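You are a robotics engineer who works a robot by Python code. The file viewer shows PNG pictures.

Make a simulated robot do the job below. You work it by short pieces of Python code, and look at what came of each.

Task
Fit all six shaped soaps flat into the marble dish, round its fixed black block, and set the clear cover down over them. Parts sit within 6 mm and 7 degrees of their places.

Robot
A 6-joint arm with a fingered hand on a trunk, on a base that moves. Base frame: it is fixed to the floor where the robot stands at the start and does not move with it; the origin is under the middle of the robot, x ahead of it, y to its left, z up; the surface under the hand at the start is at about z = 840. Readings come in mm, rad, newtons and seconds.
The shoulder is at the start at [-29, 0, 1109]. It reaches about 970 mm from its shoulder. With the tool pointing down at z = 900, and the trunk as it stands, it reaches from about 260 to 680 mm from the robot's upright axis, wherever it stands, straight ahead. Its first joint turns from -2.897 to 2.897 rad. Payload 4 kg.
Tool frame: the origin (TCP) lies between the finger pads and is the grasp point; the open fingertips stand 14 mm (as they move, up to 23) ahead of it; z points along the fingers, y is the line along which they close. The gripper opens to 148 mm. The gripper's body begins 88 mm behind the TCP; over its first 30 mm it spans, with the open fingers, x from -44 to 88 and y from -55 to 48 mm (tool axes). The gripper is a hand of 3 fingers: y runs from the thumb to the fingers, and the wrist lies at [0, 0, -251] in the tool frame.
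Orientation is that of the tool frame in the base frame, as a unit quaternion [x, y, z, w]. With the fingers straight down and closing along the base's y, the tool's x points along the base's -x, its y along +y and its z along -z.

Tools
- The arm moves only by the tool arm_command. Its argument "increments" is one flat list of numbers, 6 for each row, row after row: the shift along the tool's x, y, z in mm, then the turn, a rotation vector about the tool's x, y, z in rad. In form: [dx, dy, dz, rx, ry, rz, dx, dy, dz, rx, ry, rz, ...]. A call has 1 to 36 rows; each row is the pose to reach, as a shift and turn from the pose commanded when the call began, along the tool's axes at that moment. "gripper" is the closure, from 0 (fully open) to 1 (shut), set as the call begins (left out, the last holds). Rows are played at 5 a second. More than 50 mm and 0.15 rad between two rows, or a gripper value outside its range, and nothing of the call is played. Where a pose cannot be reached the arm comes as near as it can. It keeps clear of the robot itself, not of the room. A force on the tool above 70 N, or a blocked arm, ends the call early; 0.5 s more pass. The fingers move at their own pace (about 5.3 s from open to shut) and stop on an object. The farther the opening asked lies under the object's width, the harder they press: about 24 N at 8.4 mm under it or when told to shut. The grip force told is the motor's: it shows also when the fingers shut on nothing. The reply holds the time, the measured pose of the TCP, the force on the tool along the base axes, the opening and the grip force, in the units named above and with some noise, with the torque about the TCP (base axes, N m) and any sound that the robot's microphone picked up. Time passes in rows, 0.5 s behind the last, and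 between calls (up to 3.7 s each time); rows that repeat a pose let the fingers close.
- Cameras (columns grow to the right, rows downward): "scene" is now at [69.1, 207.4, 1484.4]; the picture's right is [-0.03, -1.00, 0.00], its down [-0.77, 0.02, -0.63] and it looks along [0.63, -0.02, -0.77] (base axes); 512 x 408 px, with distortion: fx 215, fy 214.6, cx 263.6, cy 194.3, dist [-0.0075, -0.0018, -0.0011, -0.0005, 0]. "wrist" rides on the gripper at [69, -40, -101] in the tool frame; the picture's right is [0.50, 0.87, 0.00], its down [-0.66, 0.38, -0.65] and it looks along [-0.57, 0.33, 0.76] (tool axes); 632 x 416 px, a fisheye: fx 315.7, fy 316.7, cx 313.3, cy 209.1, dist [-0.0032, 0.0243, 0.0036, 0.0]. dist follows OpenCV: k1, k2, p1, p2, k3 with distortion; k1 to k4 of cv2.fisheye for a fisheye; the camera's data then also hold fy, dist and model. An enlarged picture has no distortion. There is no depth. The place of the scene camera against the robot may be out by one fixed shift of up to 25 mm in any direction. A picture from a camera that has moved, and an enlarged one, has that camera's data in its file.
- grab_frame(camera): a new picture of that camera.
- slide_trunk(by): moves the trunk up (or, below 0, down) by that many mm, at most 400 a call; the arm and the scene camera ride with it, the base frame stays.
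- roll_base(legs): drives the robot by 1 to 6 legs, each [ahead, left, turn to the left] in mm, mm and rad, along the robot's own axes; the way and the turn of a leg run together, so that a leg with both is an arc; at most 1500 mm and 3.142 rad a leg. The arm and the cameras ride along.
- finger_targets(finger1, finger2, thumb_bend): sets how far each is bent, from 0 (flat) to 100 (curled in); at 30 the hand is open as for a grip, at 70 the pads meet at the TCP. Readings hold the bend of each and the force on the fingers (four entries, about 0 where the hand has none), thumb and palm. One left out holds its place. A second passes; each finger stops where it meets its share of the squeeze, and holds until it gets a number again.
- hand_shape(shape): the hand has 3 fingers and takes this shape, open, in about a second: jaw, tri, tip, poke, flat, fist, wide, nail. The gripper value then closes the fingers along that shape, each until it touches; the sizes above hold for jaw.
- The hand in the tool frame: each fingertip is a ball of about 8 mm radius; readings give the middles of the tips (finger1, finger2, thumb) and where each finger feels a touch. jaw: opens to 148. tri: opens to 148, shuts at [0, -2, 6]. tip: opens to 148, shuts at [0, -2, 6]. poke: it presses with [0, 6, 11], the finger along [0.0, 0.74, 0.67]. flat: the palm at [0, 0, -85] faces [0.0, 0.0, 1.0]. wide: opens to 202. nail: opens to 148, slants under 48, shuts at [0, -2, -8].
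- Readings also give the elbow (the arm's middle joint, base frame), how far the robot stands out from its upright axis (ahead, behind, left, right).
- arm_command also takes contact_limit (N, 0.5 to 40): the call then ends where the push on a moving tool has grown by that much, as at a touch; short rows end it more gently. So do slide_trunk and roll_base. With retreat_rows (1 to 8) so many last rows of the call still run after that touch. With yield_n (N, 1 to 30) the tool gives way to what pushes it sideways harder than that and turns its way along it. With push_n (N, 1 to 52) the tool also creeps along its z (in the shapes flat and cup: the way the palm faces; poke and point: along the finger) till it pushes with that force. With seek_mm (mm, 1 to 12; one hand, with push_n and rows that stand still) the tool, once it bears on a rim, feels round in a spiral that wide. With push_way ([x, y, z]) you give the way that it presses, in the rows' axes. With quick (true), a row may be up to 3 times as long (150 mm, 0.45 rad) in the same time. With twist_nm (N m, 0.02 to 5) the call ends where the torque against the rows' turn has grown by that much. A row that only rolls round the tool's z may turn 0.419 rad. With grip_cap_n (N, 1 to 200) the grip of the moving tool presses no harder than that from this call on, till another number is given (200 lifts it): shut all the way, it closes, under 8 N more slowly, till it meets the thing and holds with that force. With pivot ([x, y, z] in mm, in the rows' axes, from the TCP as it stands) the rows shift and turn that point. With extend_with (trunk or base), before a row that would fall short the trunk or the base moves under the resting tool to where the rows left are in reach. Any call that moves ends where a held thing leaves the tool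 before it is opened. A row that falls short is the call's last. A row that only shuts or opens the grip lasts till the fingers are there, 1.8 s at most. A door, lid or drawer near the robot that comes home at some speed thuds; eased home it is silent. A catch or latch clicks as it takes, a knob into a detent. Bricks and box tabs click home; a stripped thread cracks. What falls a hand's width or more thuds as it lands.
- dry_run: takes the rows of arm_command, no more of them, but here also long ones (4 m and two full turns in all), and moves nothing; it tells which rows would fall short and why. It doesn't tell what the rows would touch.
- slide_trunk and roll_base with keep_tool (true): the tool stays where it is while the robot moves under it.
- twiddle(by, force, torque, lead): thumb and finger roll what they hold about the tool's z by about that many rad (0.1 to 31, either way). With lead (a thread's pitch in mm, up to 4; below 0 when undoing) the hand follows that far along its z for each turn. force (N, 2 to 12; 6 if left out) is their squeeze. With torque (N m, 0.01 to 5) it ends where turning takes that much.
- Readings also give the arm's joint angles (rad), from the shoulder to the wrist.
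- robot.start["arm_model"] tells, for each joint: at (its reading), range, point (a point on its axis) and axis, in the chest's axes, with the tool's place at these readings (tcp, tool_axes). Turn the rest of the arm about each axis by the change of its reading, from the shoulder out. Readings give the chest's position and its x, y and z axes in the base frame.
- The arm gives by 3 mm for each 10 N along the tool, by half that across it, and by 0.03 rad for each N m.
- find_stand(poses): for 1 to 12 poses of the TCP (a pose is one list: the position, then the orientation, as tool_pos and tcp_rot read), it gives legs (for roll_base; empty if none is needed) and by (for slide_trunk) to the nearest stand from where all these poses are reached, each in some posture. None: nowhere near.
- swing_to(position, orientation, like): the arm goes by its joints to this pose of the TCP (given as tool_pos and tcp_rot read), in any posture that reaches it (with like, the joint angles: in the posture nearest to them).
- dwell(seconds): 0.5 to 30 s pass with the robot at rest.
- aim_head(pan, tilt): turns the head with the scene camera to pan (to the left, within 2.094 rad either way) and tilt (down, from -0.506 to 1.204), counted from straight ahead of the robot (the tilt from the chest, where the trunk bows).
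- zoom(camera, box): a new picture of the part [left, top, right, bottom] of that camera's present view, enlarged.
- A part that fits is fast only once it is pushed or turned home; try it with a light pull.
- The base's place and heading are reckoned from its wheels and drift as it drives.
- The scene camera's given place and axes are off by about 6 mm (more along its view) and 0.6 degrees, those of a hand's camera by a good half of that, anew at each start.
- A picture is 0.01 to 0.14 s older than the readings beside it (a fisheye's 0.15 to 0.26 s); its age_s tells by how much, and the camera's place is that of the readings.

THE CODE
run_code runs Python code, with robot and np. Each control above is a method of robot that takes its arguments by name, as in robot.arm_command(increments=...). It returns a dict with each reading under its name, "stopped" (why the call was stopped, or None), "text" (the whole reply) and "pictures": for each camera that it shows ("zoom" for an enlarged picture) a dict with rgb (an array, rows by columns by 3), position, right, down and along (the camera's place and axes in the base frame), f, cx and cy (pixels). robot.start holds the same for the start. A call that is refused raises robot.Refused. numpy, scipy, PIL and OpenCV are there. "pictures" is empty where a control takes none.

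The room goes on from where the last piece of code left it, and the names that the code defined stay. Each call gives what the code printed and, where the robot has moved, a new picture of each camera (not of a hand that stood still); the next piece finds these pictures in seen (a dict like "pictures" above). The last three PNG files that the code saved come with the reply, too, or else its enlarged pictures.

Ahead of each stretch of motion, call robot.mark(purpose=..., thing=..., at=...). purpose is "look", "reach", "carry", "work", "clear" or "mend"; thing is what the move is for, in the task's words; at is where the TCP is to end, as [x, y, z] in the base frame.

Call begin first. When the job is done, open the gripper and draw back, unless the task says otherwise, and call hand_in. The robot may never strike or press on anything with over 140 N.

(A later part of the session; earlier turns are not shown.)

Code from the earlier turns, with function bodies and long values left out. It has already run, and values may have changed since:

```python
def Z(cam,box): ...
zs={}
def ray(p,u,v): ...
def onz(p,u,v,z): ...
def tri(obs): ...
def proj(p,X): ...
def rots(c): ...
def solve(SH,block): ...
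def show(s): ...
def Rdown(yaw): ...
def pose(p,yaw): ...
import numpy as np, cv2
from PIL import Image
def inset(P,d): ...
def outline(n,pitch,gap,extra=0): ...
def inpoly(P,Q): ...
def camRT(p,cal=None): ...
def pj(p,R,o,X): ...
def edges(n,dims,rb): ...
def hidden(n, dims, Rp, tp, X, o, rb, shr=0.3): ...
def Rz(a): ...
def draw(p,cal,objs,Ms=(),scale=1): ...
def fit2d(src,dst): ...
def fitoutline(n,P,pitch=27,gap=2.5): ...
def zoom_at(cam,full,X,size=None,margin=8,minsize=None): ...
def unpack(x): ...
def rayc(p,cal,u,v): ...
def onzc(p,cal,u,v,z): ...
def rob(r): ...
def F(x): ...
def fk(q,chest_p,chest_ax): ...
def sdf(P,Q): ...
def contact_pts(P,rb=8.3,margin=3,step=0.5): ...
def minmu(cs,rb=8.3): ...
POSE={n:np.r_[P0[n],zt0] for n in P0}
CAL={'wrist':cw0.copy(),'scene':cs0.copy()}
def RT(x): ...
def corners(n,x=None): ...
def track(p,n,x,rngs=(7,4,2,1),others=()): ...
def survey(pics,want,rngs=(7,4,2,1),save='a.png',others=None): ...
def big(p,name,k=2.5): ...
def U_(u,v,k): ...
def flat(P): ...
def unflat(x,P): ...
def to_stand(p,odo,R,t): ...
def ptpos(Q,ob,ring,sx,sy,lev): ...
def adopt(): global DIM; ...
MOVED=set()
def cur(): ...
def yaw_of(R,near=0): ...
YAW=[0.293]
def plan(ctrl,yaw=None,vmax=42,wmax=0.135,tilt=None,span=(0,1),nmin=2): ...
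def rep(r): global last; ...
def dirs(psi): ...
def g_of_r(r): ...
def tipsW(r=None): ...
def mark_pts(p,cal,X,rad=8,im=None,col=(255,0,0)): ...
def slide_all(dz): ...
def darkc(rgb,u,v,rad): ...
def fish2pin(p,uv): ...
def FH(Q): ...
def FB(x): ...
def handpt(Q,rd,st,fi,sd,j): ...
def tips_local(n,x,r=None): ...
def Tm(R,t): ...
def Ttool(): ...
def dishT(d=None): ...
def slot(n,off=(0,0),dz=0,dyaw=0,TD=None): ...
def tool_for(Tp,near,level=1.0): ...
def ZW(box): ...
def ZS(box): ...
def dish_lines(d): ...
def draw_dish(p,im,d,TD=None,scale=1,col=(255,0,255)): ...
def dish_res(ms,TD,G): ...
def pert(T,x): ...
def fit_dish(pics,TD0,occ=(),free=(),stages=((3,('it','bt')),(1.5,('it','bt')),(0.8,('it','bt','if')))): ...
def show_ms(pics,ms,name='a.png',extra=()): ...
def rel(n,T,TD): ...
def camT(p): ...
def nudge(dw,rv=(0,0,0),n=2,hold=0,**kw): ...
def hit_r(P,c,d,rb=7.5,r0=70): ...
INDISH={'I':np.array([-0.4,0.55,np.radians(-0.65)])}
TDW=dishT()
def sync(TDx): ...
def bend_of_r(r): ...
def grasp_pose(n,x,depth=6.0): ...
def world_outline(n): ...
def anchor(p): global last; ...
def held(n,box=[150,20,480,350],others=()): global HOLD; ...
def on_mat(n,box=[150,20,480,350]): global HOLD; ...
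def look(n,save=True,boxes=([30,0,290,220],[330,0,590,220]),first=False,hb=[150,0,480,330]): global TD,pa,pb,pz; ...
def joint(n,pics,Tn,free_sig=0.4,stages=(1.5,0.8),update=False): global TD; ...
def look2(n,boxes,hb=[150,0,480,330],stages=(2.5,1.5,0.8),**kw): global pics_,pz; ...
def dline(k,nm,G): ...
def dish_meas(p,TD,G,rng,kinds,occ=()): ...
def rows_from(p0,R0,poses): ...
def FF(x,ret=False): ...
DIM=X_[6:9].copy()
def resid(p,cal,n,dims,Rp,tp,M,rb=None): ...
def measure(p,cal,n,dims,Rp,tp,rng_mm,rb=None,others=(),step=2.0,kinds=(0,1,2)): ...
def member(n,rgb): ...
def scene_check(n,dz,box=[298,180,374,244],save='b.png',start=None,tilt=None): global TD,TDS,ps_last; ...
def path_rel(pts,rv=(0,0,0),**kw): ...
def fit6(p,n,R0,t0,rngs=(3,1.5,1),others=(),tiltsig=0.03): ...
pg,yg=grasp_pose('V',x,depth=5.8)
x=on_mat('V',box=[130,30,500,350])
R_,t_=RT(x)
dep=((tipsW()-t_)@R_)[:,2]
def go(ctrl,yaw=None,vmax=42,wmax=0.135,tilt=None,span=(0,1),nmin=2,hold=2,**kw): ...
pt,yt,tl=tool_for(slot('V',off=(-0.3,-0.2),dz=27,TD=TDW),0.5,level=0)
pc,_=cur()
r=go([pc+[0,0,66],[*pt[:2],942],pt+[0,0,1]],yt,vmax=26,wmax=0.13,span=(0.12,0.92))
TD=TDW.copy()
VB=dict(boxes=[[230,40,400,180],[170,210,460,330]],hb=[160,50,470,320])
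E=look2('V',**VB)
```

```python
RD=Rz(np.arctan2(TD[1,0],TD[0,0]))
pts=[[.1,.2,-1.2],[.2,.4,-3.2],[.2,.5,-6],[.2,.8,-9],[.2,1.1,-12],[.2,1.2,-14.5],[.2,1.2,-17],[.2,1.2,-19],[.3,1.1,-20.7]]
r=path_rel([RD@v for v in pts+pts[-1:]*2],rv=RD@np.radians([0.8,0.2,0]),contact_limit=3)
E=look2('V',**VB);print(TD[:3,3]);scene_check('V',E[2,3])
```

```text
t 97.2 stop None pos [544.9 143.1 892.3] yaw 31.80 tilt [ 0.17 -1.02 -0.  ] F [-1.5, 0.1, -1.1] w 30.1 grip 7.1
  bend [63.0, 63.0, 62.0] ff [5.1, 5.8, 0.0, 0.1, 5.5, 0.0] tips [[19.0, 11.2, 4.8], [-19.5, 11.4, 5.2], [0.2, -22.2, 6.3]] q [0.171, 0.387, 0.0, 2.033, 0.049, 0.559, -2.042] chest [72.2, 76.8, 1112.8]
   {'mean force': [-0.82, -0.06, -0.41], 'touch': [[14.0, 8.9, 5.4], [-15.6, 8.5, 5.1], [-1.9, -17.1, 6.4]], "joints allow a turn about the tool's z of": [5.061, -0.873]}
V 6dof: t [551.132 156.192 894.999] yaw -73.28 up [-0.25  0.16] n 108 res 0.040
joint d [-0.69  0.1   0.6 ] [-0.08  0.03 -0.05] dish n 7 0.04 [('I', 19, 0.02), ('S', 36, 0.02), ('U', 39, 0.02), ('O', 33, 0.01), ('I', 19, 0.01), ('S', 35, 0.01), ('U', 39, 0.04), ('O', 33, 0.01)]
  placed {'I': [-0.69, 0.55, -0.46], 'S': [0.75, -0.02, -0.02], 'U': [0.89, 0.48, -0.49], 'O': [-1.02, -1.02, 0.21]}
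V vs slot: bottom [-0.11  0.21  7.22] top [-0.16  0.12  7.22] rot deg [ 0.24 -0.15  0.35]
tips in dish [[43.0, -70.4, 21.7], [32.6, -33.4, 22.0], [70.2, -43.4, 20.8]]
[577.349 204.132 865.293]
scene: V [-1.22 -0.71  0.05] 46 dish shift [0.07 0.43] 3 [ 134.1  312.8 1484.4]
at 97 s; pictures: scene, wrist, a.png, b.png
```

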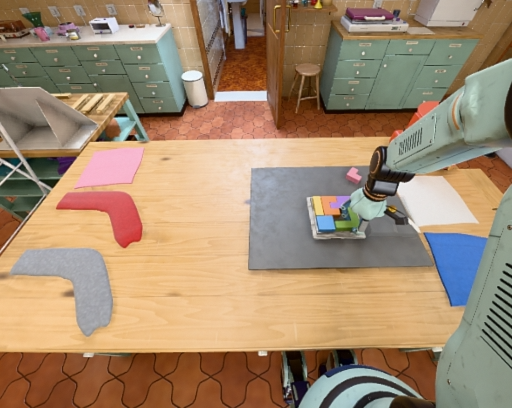

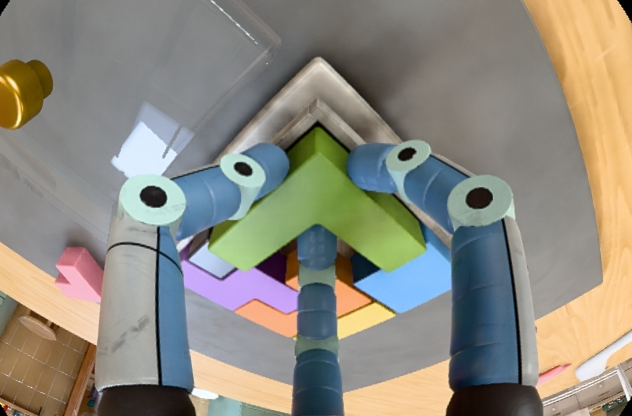

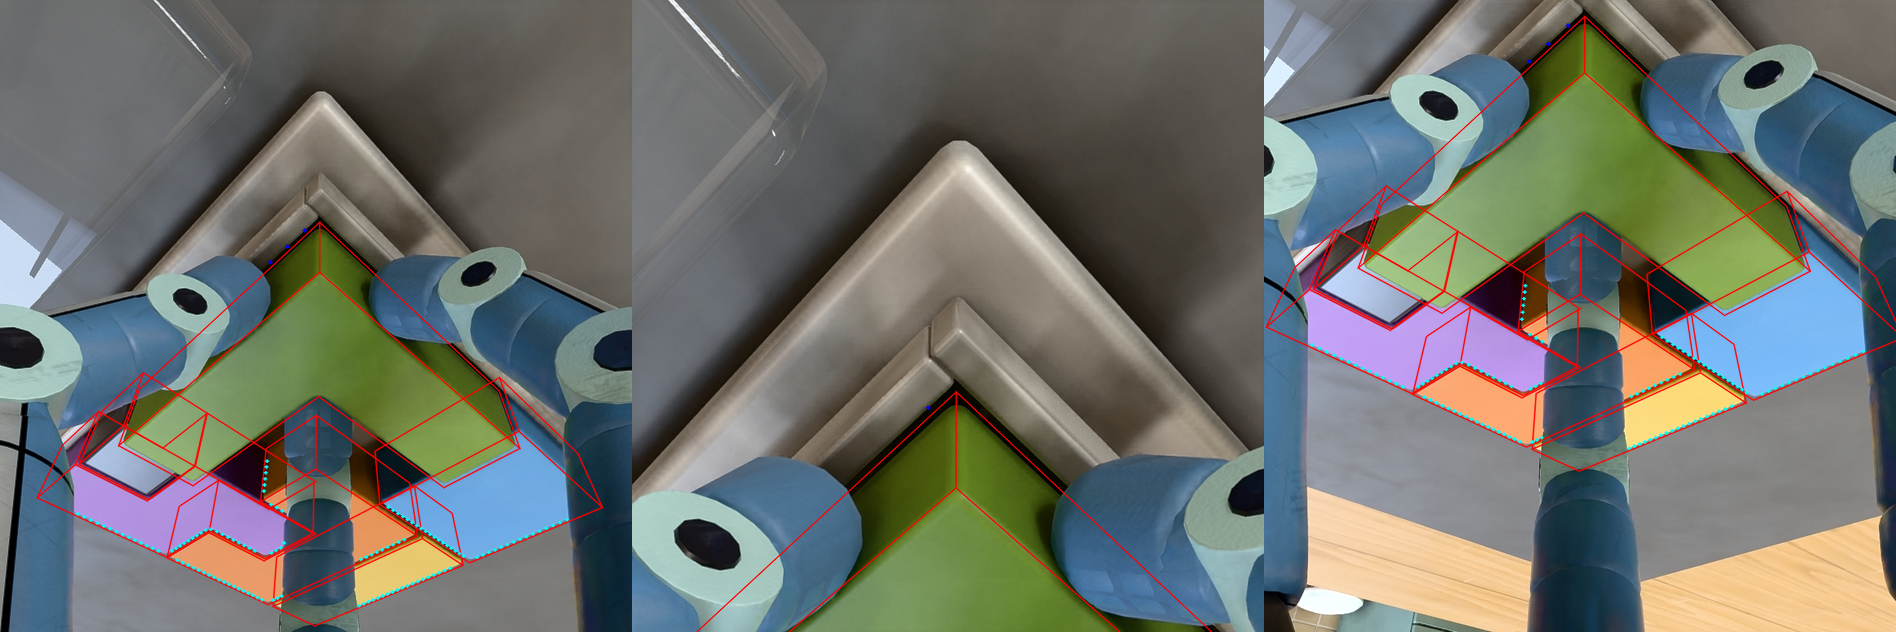

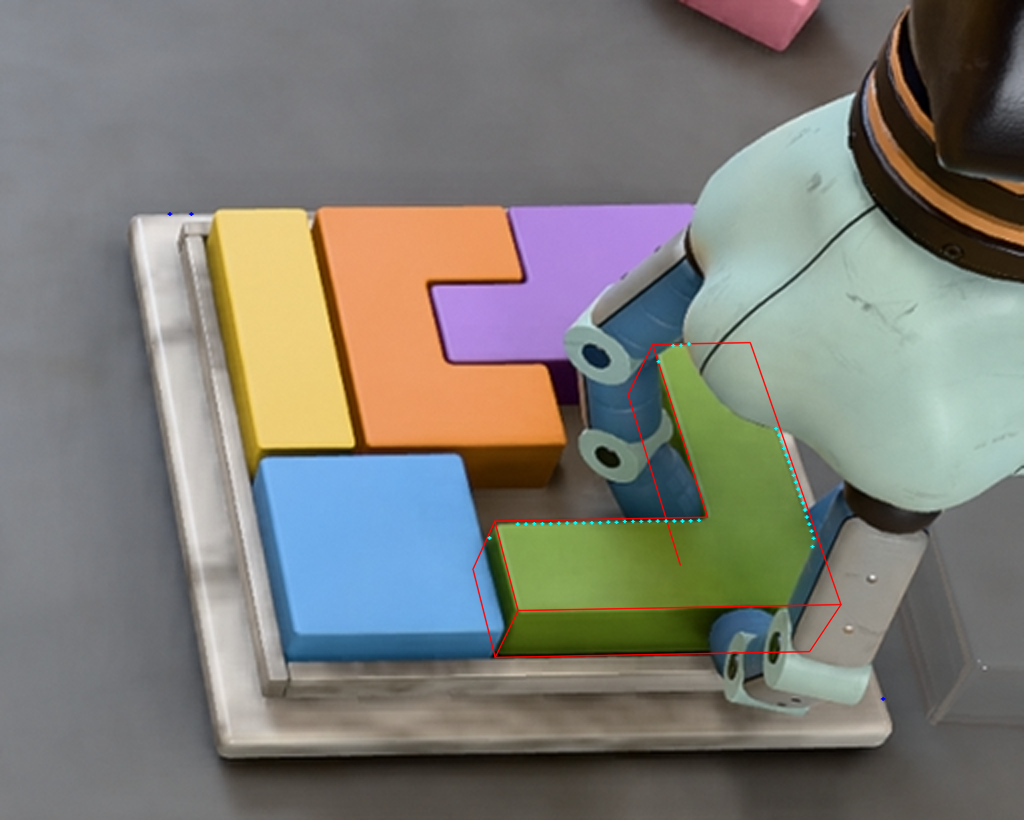

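```python
pts=[[.4,-.3,-1.5],[1.1,-.9,-2.6],[1.7,-1.4,-3.2]]
r=path_rel([RD@v for v in pts+pts[-1:]*2],rv=RD@np.radians([0,0,-0.25]),contact_limit=4)
E=look2('V',**VB)
if E[2,3]<5.5:
    pc,_=cur();robot.mark(purpose='clear',thing='green V soap',at=(pc+[0,0,40]).tolist())
    r=robot.arm_command(increments=[0]*6,gripper=g_of_r(30));rep(r)
    HOLD=np.linalg.inv(Ttool())@slot('V',off=(1,-1),TD=TD)
    E=look2('V',**VB);scene_check('V',0,start=[1,-1,0])
```

```text
t 98.4 stop None pos [543.2 141.1 888.4] yaw 31.80 tilt [ 0.17 -1.02 -0.  ] F [-0.3, -0.3, 0.3] w 30.1 grip 7.4
  bend [63.0, 63.0, 62.0] ff [4.7, 5.9, 0.0, 0.1, 5.4, 0.0] tips [[19.0, 11.2, 4.8], [-19.5, 11.4, 5.2], [0.2, -22.2, 6.3]] q [0.175, 0.391, 0.0, 2.037, 0.052, 0.55, -2.049] chest [72.2, 76.9, 1112.8]
   {'mean force': [-0.3, -0.12, -0.79], 'touch': [[13.2, 8.4, 5.0], [-16.2, 7.9, 4.3], [-0.9, -17.0, 6.2]], "joints allow a turn about the tool's z of": [5.061, -0.873]}
V 6dof: t [552.191 153.021 891.418] yaw -73.13 up [ 0.05 -0.01] n 107 res 0.065
joint d [ 1.88 -1.41 -0.46] [-0.11  0.1   0.18] dish n 0 0.00 [('I', 18, 0.02), ('S', 36, 0.01), ('U', 39, 0.02), ('O', 33, 0.01), ('I', 18, 0.01), ('S', 36, 0.01), ('U', 39, 0.02), ('O', 33, 0.01)]
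  placed {'I': [-0.66, 0.55, -0.61], 'S': [0.51, -0.12, -0.11], 'U': [0.75, 0.43, -0.78], 'O': [-1.22, -0.83, 0.03]}
V vs slot: bottom [ 1.12 -1.3   4.04] top [ 1.16 -1.33  4.04] rot deg [0.08 0.1  0.32]
tips in dish [[44.0, -72.0, 18.5], [33.8, -34.9, 18.9], [71.4, -45.2, 17.6]]
t 99.4 stop None pos [543.2 141.1 888.4] yaw 31.80 tilt [ 0.28 -0.99 -0.  ] F [0.3, 0.7, -0.5] w 43.7 grip 0.1
  bend [58.0, 58.0, 58.0] ff [0.0, 0.0, 0.1, 0.0, 0.0, 0.0] tips [[25.9, 15.3, 5.5], [-25.3, 13.6, 6.3], [-0.5, -30.2, 6.0]] q [0.175, 0.391, 0.0, 2.039, 0.052, 0.55, -2.049] chest [72.2, 76.9, 1112.8]
   {'mean force': [-0.13, 0.21, -0.34], "joints allow a turn about the tool's z of": [5.061, -0.873]}
V 6dof: t [552.256 152.908 887.634] yaw -73.18 up [-0.14 -0.48] n 102 res 0.063
joint d [-0.13 -0.33  0.12] [-0.1   0.13  0.07] dish n 0 0.00 [('I', 19, 0.02), ('S', 41, 0.02), ('U', 40, 0.01), ('O', 38, 0.01), ('I', 19, 0.01), ('S', 40, 0.01), ('U', 40, 0.02), ('O', 37, 0.01)]
  placed {'I': [-0.63, 0.55, -0.63], 'S': [0.45, -0.18, -0.16], 'U': [0.72, 0.41, -0.79], 'O': [-1.2, -0.78, 0.02]}
V vs slot: bottom [ 0.76 -0.96  0.13] top [ 0.95 -1.12  0.13] rot deg [0.42 0.48 0.2 ]
tips in dish [[41.5, -79.7, 17.5], [29.8, -29.8, 17.8], [78.5, -42.3, 17.9]]
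scene: V [ 1.08 -1.57  0.23] 55 dish shift [0.1  0.32] 6 [ 134.2  312.8 1484.4]
at 99 s; pictures: scene, wrist, a.png, b.png
```

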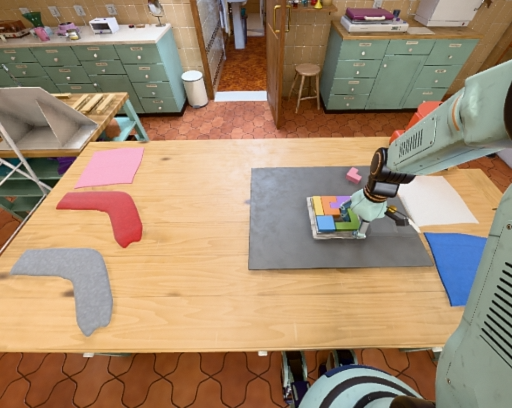

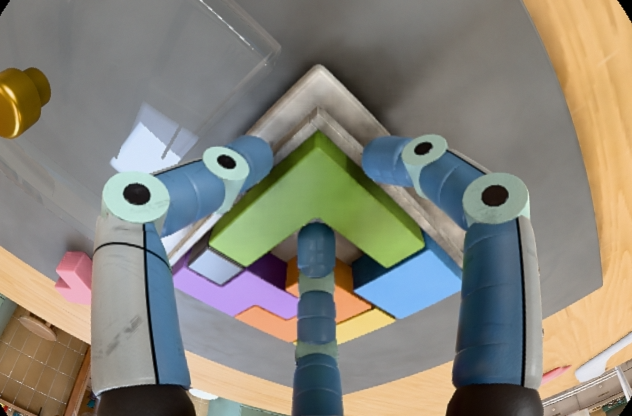

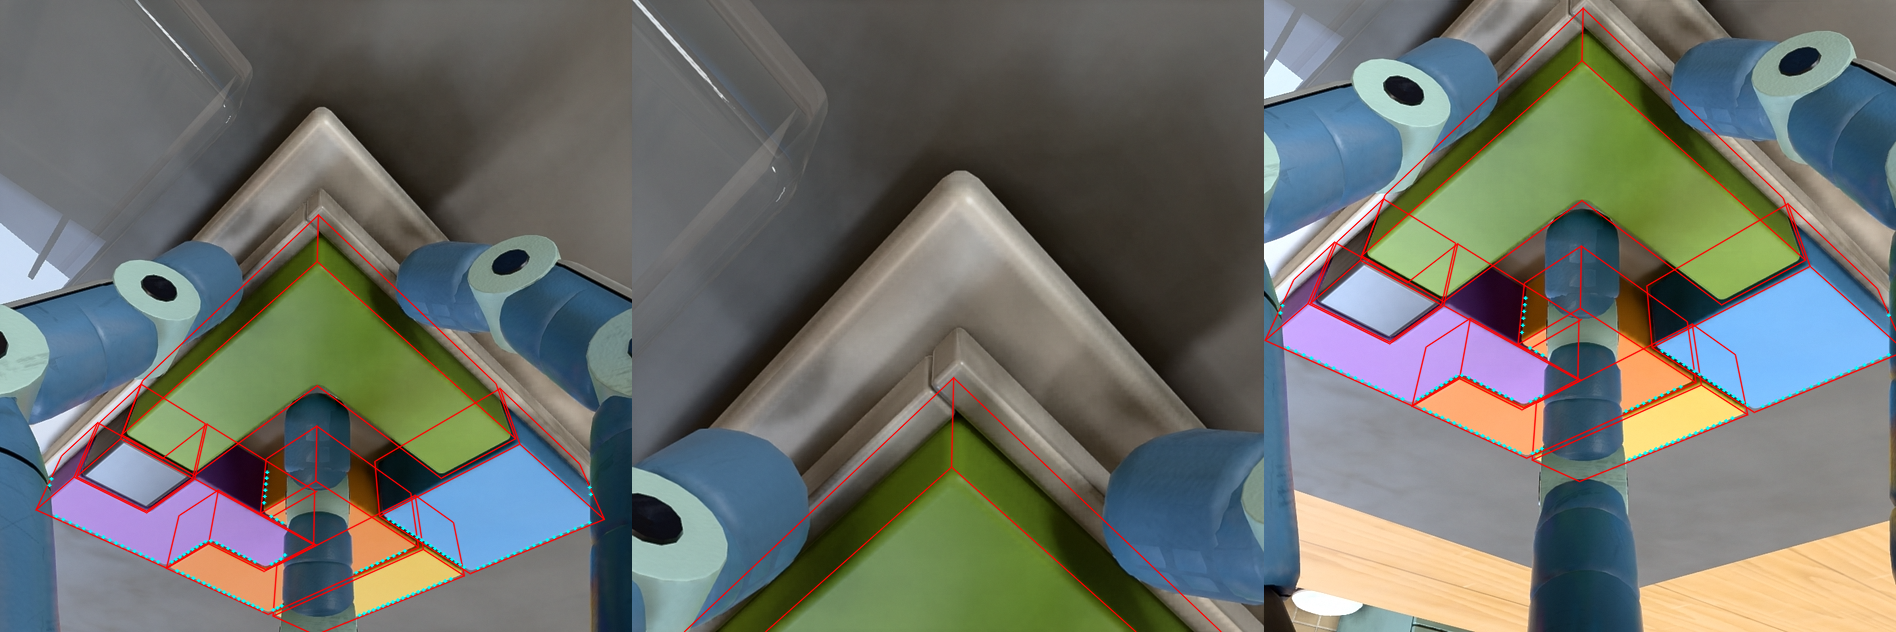

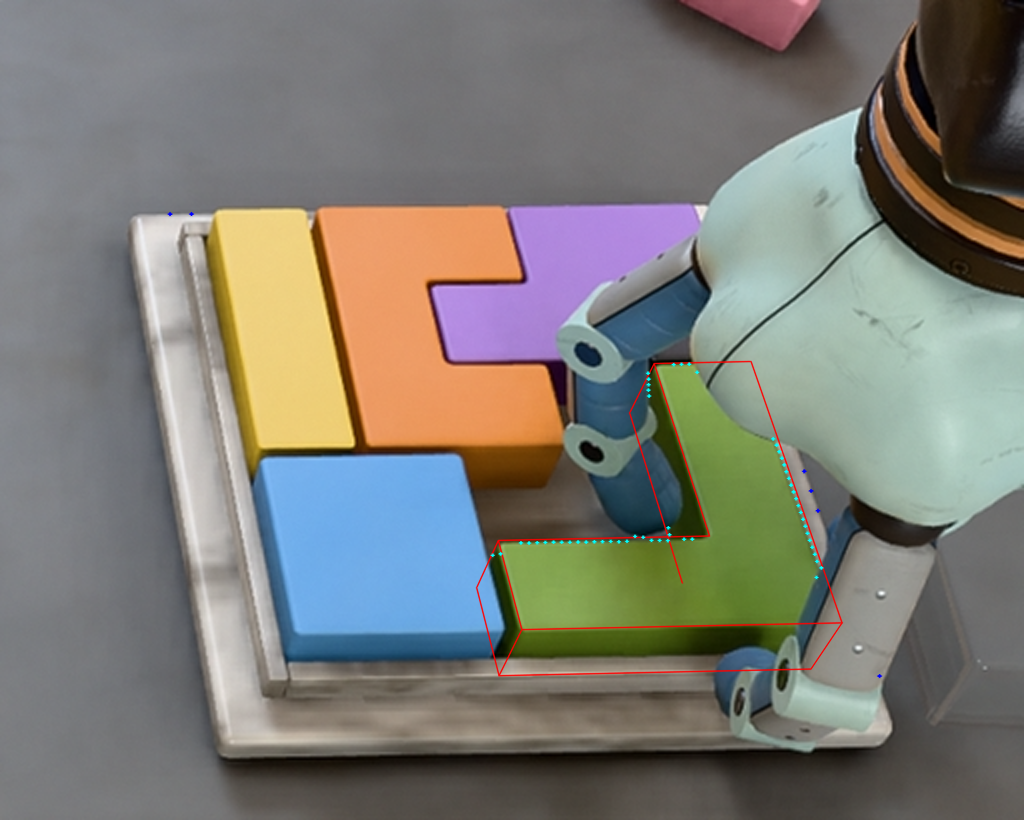

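```python
INDISH['V']=np.array([1.0,-1.2,np.radians(0.22)]);MOVED.add('V')
POSE['L'][2]=2.718-2*np.pi;POSE['L'][3]=876
pg,yg=grasp_pose('L',POSE['L']+[-1.2,0,0,0],depth=4.5);print(pg,np.degrees(yg))
pc,_=cur();ctrl=[pc+[0,0,66],[*pg[:2],942],pg+[0,0,25]]
rows,_=plan(ctrl,yg,vmax=30,wmax=0.143,span=(0.12,0.96))
txt=robot.dry_run(increments=rows)['text'];print(txt)
if txt.startswith('every'):
    robot.mark(purpose='reach',thing='pink L soap',at=pg.tolist())
    r=go(ctrl,yg,vmax=30,wmax=0.143,span=(0.12,0.96))
    x=on_mat('L',box=[180,50,450,300])
    ps=ZS([304,186,370,242]);big(ps,'b.png',2.5)
    for m in 'IUSOV': scene_check(m,0,save=None,start=INDISH[m])
```

```text
[780.536 153.939 877.6  ] -99.27007128344223
every row is in reach
fingertips at the last pose, as now bent (base frame): [[799.0, 178.0, 897.0], [790.0, 127.0, 896.0], [750.0, 159.0, 897.0]]
t 104.7 stop None pos [780.4 154.7 902.8] yaw -99.08 tilt [ 0.5   0.12 -0.  ] F [0.4, 0.1, -0.8] w 43.9 grip 0.1
  bend [58.0, 58.0, 58.0] ff [0.1, 0.0, 0.0, 0.0, 0.1, 0.0] tips [[25.9, 15.3, 5.5], [-25.5, 14.4, 6.3], [-0.5, -30.2, 6.0]] q [0.199, 0.948, 0.0, 0.866, 0.038, 1.189, 0.241] chest [72.2, 76.9, 1112.8]
   {'mean force': [0.39, -0.15, -0.01], "joints allow a turn about the tool's z of": [2.618, -3.142]}
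  rows 26 aim [780.536 153.939 902.6  ] -99.27
L [787.136 140.234  -3.568 877.447] moved [ 0.444 -0.61  -0.16   1.447] 74 0.022
tips in piece frame [[3.1, -40.2, 19.9], [-9.7, 9.6, 18.8], [40.0, -2.7, 19.5]] dist [14.851 10.054 14.577]
scene: I [-0.59  0.71 -0.63] 45 dish shift [-0.03  0.33] 27 [ 134.1  312.8 1484.4]
scene: U [ 1.12  0.46 -0.9 ] 61 dish shift [-0.03  0.33] 27 [ 134.1  312.8 1484.4]
scene: S [ 0.97 -0.26  0.02] 55 dish shift [-0.03  0.34] 27 [ 134.1  312.8 1484.4]
scene: O [-1.12 -1.3  -0.02] 50 dish shift [-0.03  0.33] 27 [ 134.1  312.8 1484.4]
scene: V [ 1.16 -1.33  0.61] 96 dish shift [-0.03  0.34] 27 [ 134.1  312.8 1484.4]
at 105 s; pictures: scene, wrist, a.png, b.png
```

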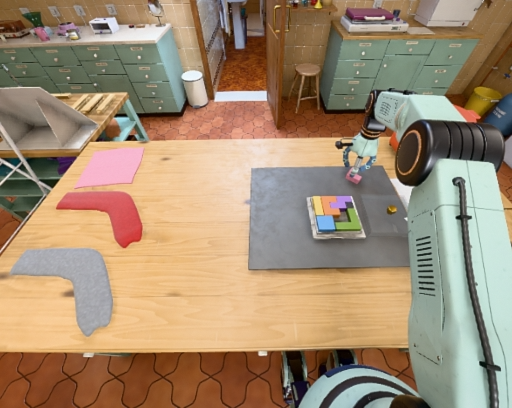

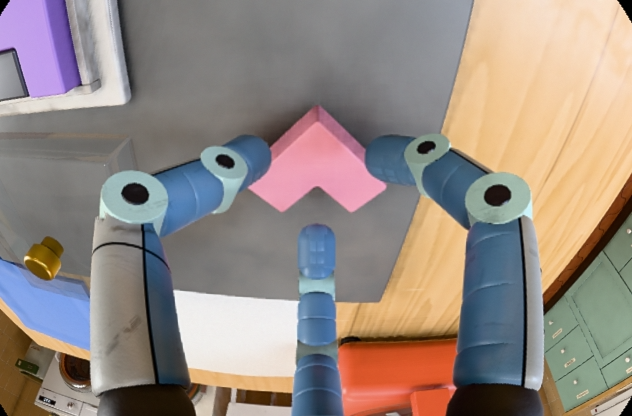

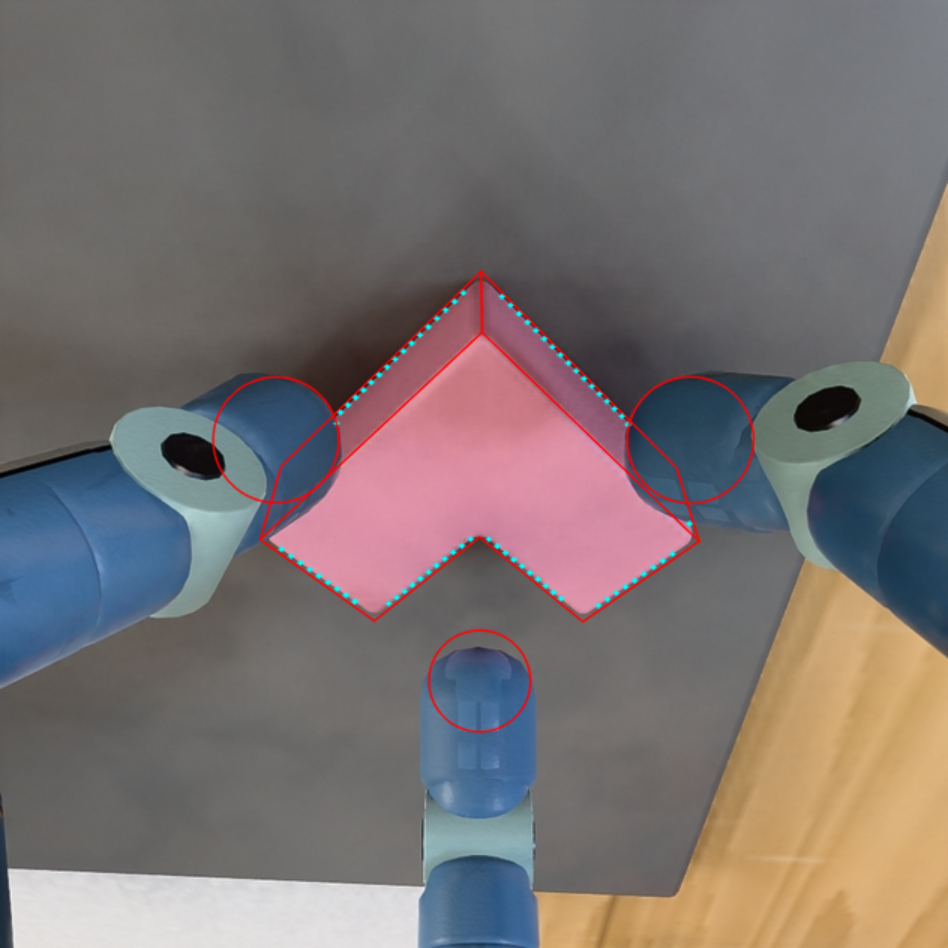

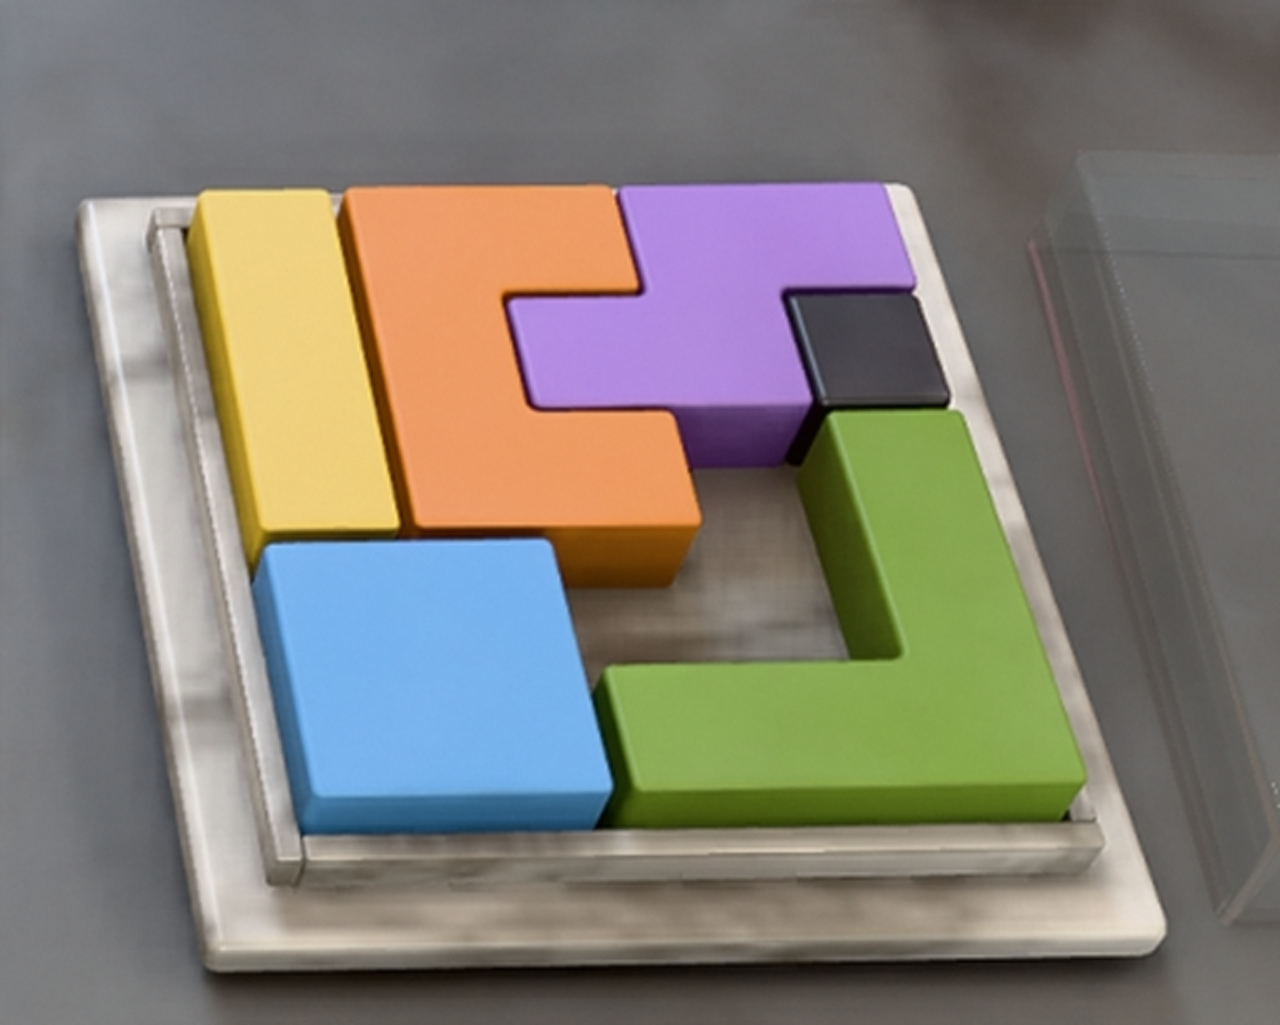

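```python
zs['w_knob2']=ZW([5,220,85,295]);zs['w_cov2']=ZW([0,60,170,220])
pg,yg=grasp_pose('L',x,depth=4.8);print(pg,np.degrees(yg),cur()[0])
r=go([pg+[0,0,12],pg],yg,vmax=8,contact_limit=5,hold=1)
x=on_mat('L',box=[180,50,450,300])
R_,t_=RT(x);dep=((tipsW()-t_)@R_)[:,2]
if r['stopped'] is None and -6.5<dep.mean()<-3.8:
    r=robot.arm_command(increments=[0]*6,gripper=g_of_r(19),grip_cap_n=6);rep(r)
    pz,Rp,tp,M=held('L',box=[200,80,430,290]);print((tipsW()-tp)@Rp)
    Image.fromarray(draw(pz,CAL['wrist'],[('L',DIM,Rp,tp)],[M],scale=1.5)).save('a.png')
```

```text
[782.217 153.343 878.747] -99.43040535994736 [781.813 154.944 902.802]
t 106.2 stop None pos [781.2 151.9 876.9] yaw -99.41 tilt [ 0.15 -0.17  0.  ] F [-0.4, -0.9, -0.4] w 43.9 grip 0.1
  bend [58.0, 58.0, 58.0] ff [0.1, 0.1, 0.0, 0.0, 0.1, 0.1] tips [[25.9, 15.3, 5.5], [-25.5, 14.4, 6.3], [-0.5, -30.2, 6.0]] q [0.199, 0.969, 0.0, 0.894, 0.035, 1.131, 0.246] chest [72.2, 76.9, 1112.8]
   {"joints allow a turn about the tool's z of": [2.618, -3.142]}
  rows 6 aim [782.217 153.343 878.747] -99.43
L [786.068 139.847  -3.568 876.311] moved [-1.067 -0.388  0.022 -1.136] 91 0.03
tips in piece frame [[2.3, -38.3, -3.4], [-10.1, 11.6, -4.3], [39.4, -1.1, -4.1]] dist [12.934 10.59  14.053]
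t 107.5 stop None pos [781.2 151.9 877.2] yaw -99.41 tilt [ 0.15 -0.17  0.  ] F [1.1, 0.0, 0.5] w 28.6 grip 5.8
  bend [62.0, 62.0, 63.0] ff [4.6, 5.1, 0.1, 0.0, 5.1, 0.0] tips [[19.9, 10.5, 6.4], [-19.0, 12.4, 6.7], [-0.2, -21.0, 6.2]] q [0.199, 0.969, 0.0, 0.895, 0.035, 1.131, 0.246] chest [72.2, 76.9, 1112.8]
   {'mean force': [-0.29, 0.26, 0.25], 'touch': [[14.0, 9.7, 6.1], [-16.3, 8.5, 6.5], [-1.9, -15.7, 6.0]], "joints allow a turn about the tool's z of": [2.618, -3.142]}
L 6dof: t [786.053 138.857 877.554] yaw 153.47 up [-0.2   0.33] n 87 res 0.057
[[  7.068 -31.919  -5.103]
 [ -6.164   4.707  -5.696]
 [ 31.28   -3.458  -4.98 ]]
at 108 s; pictures: scene, wrist, a.png
```

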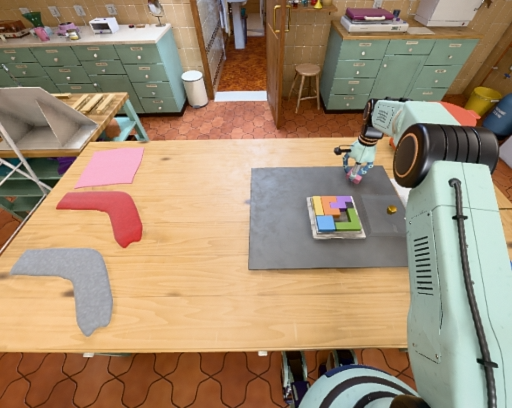

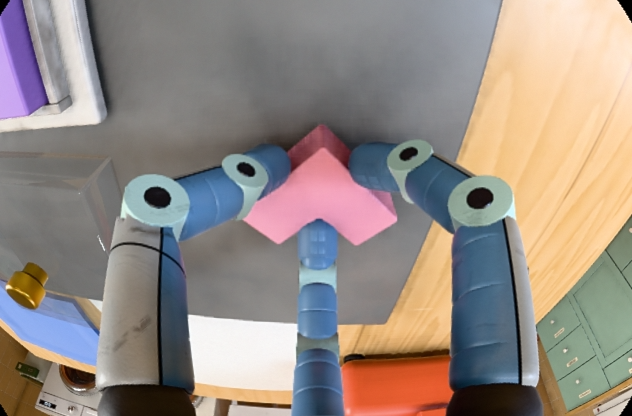

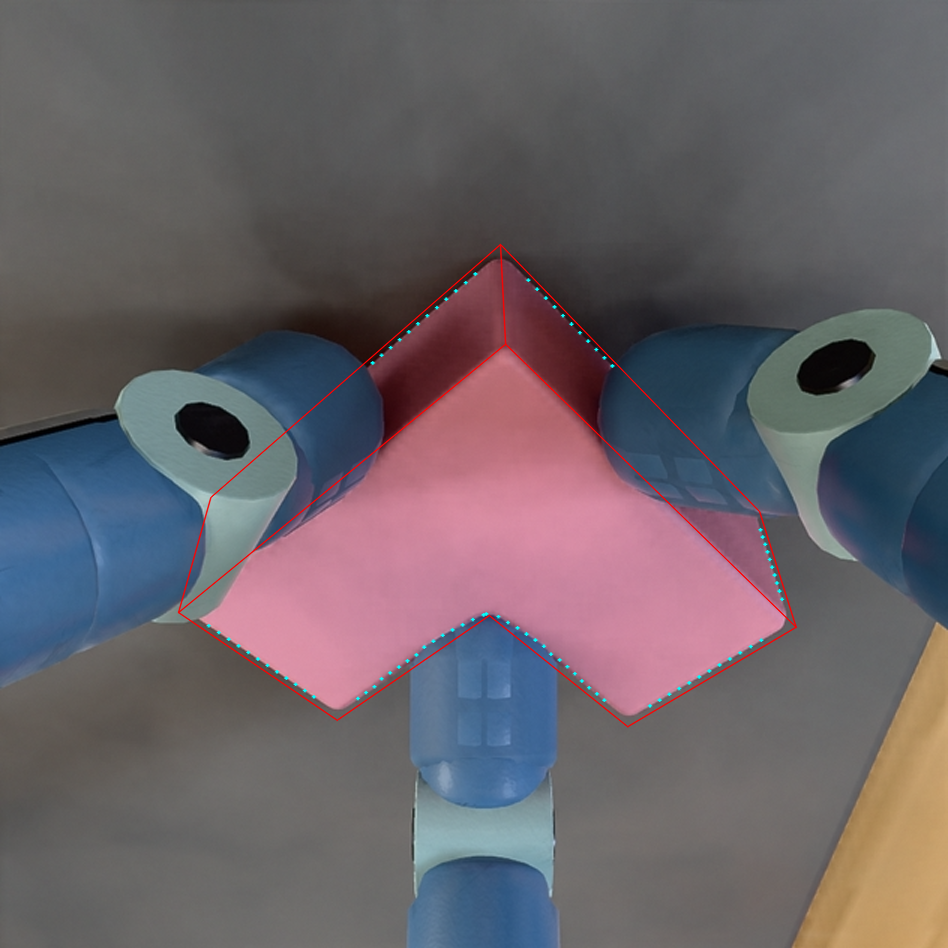

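```python
TDW[:3,3]=[578.3,203.2,865.6]
pt,yt,tl=tool_for(slot('L',off=(0.65,-0.7),dz=28,TD=TDW),0.5,level=0);print(pt,np.degrees(yt))
pc,_=cur();ctrl=[pc+[0,0,66],[*pt[:2],942],pt]
rows,_=plan(ctrl,yt,vmax=26,wmax=0.143,span=(0.08,0.95))
txt=robot.dry_run(increments=rows)['text'];print(txt)
if txt.startswith('every'):
    robot.mark(purpose='carry',thing='pink L soap',at=(pt-[0,0,14]).tolist())
    r=go(ctrl,yt,vmax=26,wmax=0.143,span=(0.08,0.95))
    TD=TDW.copy()
    LB=dict(boxes=[[170,0,470,170],[170,180,470,330]],hb=[180,60,450,300])
    E=look2('L',**LB);print(TD[:3,3]);scene_check('L',E[2,3])
```

```text
[562.896 172.555 917.061] 33.76896349729851
every row is in reach
fingertips at the last pose, as now bent (base frame): [[540.0, 171.0, 911.0], [572.0, 194.0, 911.0], [575.0, 156.0, 911.0]]
t 112.8 stop None pos [563.4 174.7 916.5] yaw 33.61 tilt [ 0.03 -0.11  0.  ] F [-0.7, -0.1, -0.6] w 28.7 grip 6.2
  bend [62.0, 62.0, 63.0] ff [4.7, 5.4, 0.1, 0.1, 5.5, 0.0] tips [[19.9, 10.5, 6.4], [-19.5, 10.9, 6.1], [-0.2, -21.0, 6.2]] q [0.108, 0.386, 0.0, 1.929, 0.024, 0.679, -1.99] chest [72.2, 76.9, 1112.8]
   {'mean force': [-0.19, 0.11, -0.05], 'touch': [[14.0, 9.4, 7.0], [-16.1, 8.8, 5.3], [-1.7, -15.8, 6.2]], "joints allow a turn about the tool's z of": [4.887, -1.047]}
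  rows 26 aim [562.896 172.555 917.061] 33.77
L 6dof: t [569.486 187.043 916.976] yaw -73.56 up [-0.53 -0.88] n 83 res 0.032
joint d [ 0.4  -0.13  1.14] [-0.15  0.15 -0.07] dish n 0 0.00 [('I', 22, 0.01), ('S', 28, 0.02), ('U', 24, 0.01), ('O', 20, 0.01), ('V', 29, 0.07), ('S', 15, 0.02), ('O', 10, 0.02), ('V', 29, 0.06), ('I', 22, 0.01), ('S', 28, 0.02), ('U', 25, 0.01), ('O', 20, 0.01), ('V', 30, 0.06)]
  placed {'I': [-0.74, 0.62, -0.62], 'S': [0.62, -0.3, -0.48], 'U': [0.74, 0.48, -0.8], 'O': [-1.28, -0.98, -0.16], 'V': [1.02, -1.02, 0.56]}
L vs slot: bottom [-0.43 -0.27 27.77] top [-0.12 -0.64 27.77] rot deg [ 0.95  0.79 -0.19]
tips in dish [[19.6, -45.5, 44.5], [7.8, -7.9, 44.9], [44.0, -17.2, 44.8]]
[578.702 203.073 866.744]
scene: L [-0.49 -0.97 -0.07] 64 dish shift [-0.01  0.37] 16 [ 134.1  312.8 1484.4]
at 113 s; pictures: scene, wrist, a.png, b.png
```

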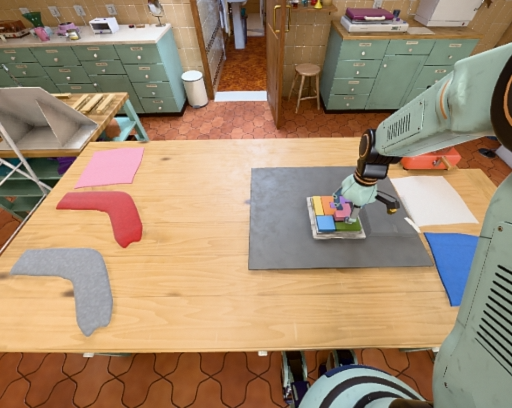

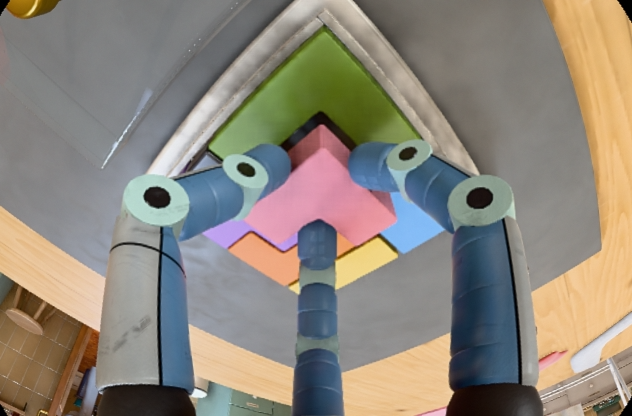

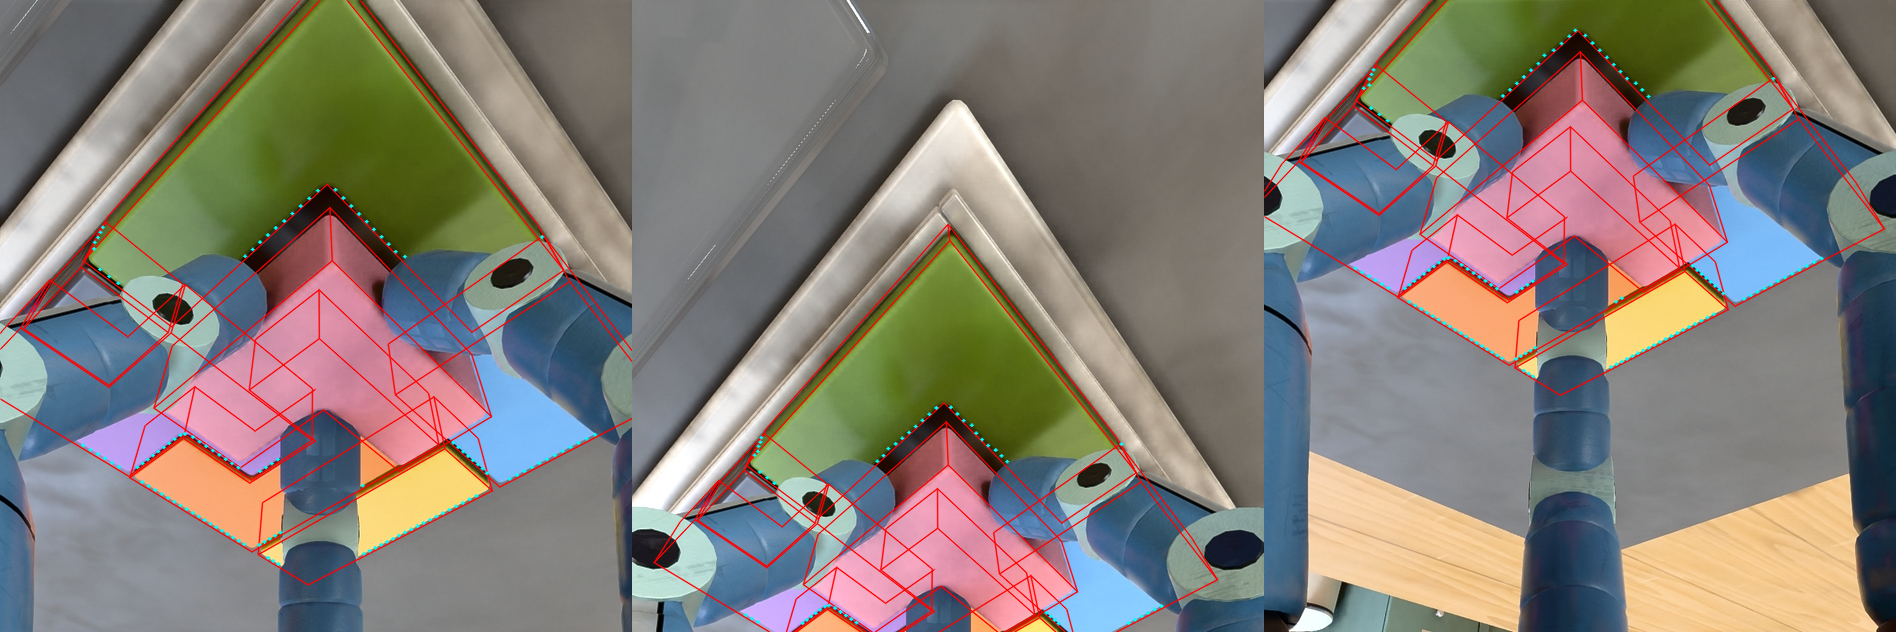

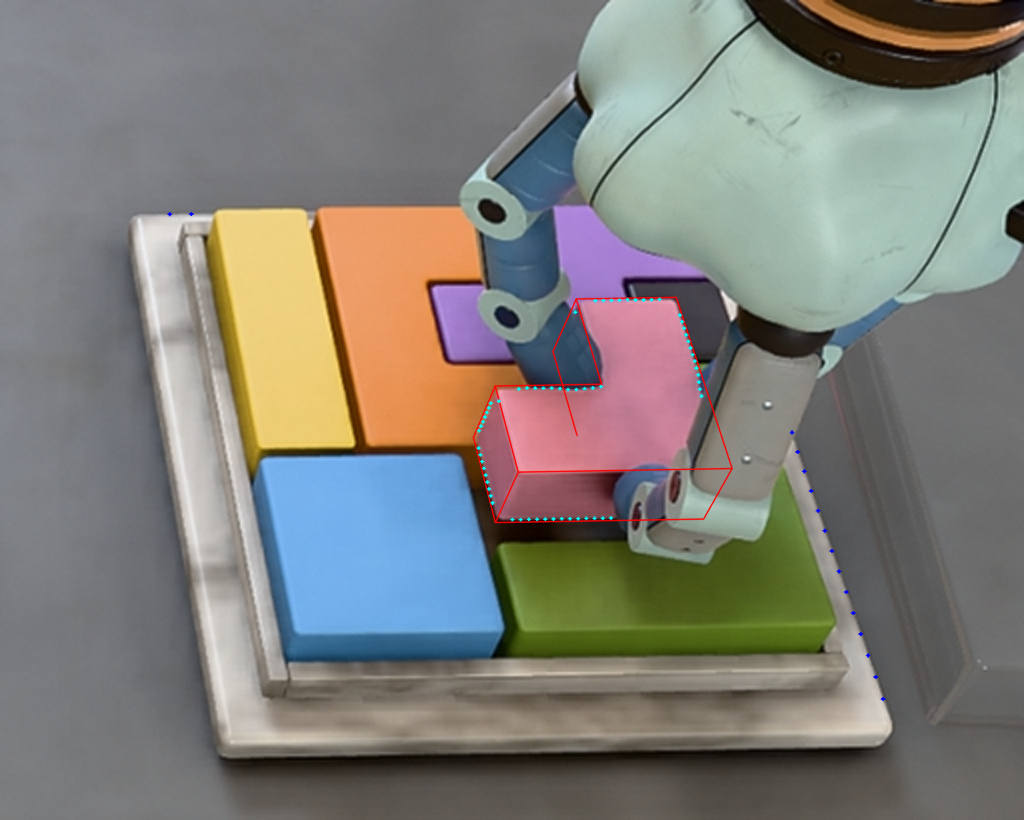

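```python
RD=Rz(np.arctan2(TD[1,0],TD[0,0]))
pts=[[.6,-.1,-1],[1.0,-.15,-2.6],[1.0,-.15,-4.5],[1.0,-.15,-6.5],[1.0,-.15,-8.5],[1.0,-.15,-10.5],[1.0,-.15,-12.2],[1.0,-.15,-13.4]]
r=path_rel([RD@v for v in pts+pts[-1:]],rv=RD@np.radians([-0.6,-0.5,0.1]),contact_limit=2.5)
E=look2('L',**LB);scene_check('L',E[2,3])
```

```text
t 114.8 stop None pos [564.8 172.9 902.7] yaw 33.61 tilt [-0.54  0.2   0.  ] F [0.1, 0.7, 0.2] w 29.0 grip 6.0
  bend [62.0, 62.0, 63.0] ff [4.2, 5.7, 0.1, 0.0, 5.8, 0.0] tips [[19.5, 11.2, 5.4], [-20.0, 10.7, 5.1], [-0.2, -21.0, 6.2]] q [0.106, 0.415, 0.0, 1.925, 0.009, 0.66, -1.976] chest [72.3, 76.9, 1112.8]
   {'touch': [[14.1, 9.1, 5.7], [-17.6, 8.2, 5.4], [-2.3, -16.1, 5.3]], "joints allow a turn about the tool's z of": [4.887, -1.047]}
L 6dof: t [570.762 185.451 903.389] yaw -74.77 up [-0.67 -0.97] n 63 res 0.058
joint d [ 0.35  0.38 -0.56] [-0.05  0.04 -0.13] dish n 0 0.00 [('I', 21, 0.01), ('S', 33, 0.02), ('U', 25, 0.01), ('O', 25, 0.01), ('V', 16, 0.02), ('V', 16, 0.05), ('I', 21, 0.01), ('S', 33, 0.02), ('U', 25, 0.01), ('O', 25, 0.01), ('V', 14, 0.04)]
  placed {'I': [-0.72, 0.57, -0.55], 'S': [0.53, -0.08, -0.34], 'U': [0.73, 0.55, -0.67], 'O': [-1.16, -0.84, 0.05], 'V': [0.96, -1.4, 0.21]}
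L vs slot: bottom [ 1.69  0.22 14.79] top [ 1.99 -0.16 14.79] rot deg [ 0.95  0.79 -1.27]
tips in dish [[20.6, -44.9, 32.2], [9.5, -7.0, 32.2], [45.6, -16.6, 31.4]]
scene: L [ 0.97 -0.43 -0.68] 41 dish shift [0.03 0.35] 16 [ 134.2  312.8 1484.4]
at 115 s; pictures: scene, wrist, a.png, b.png
```

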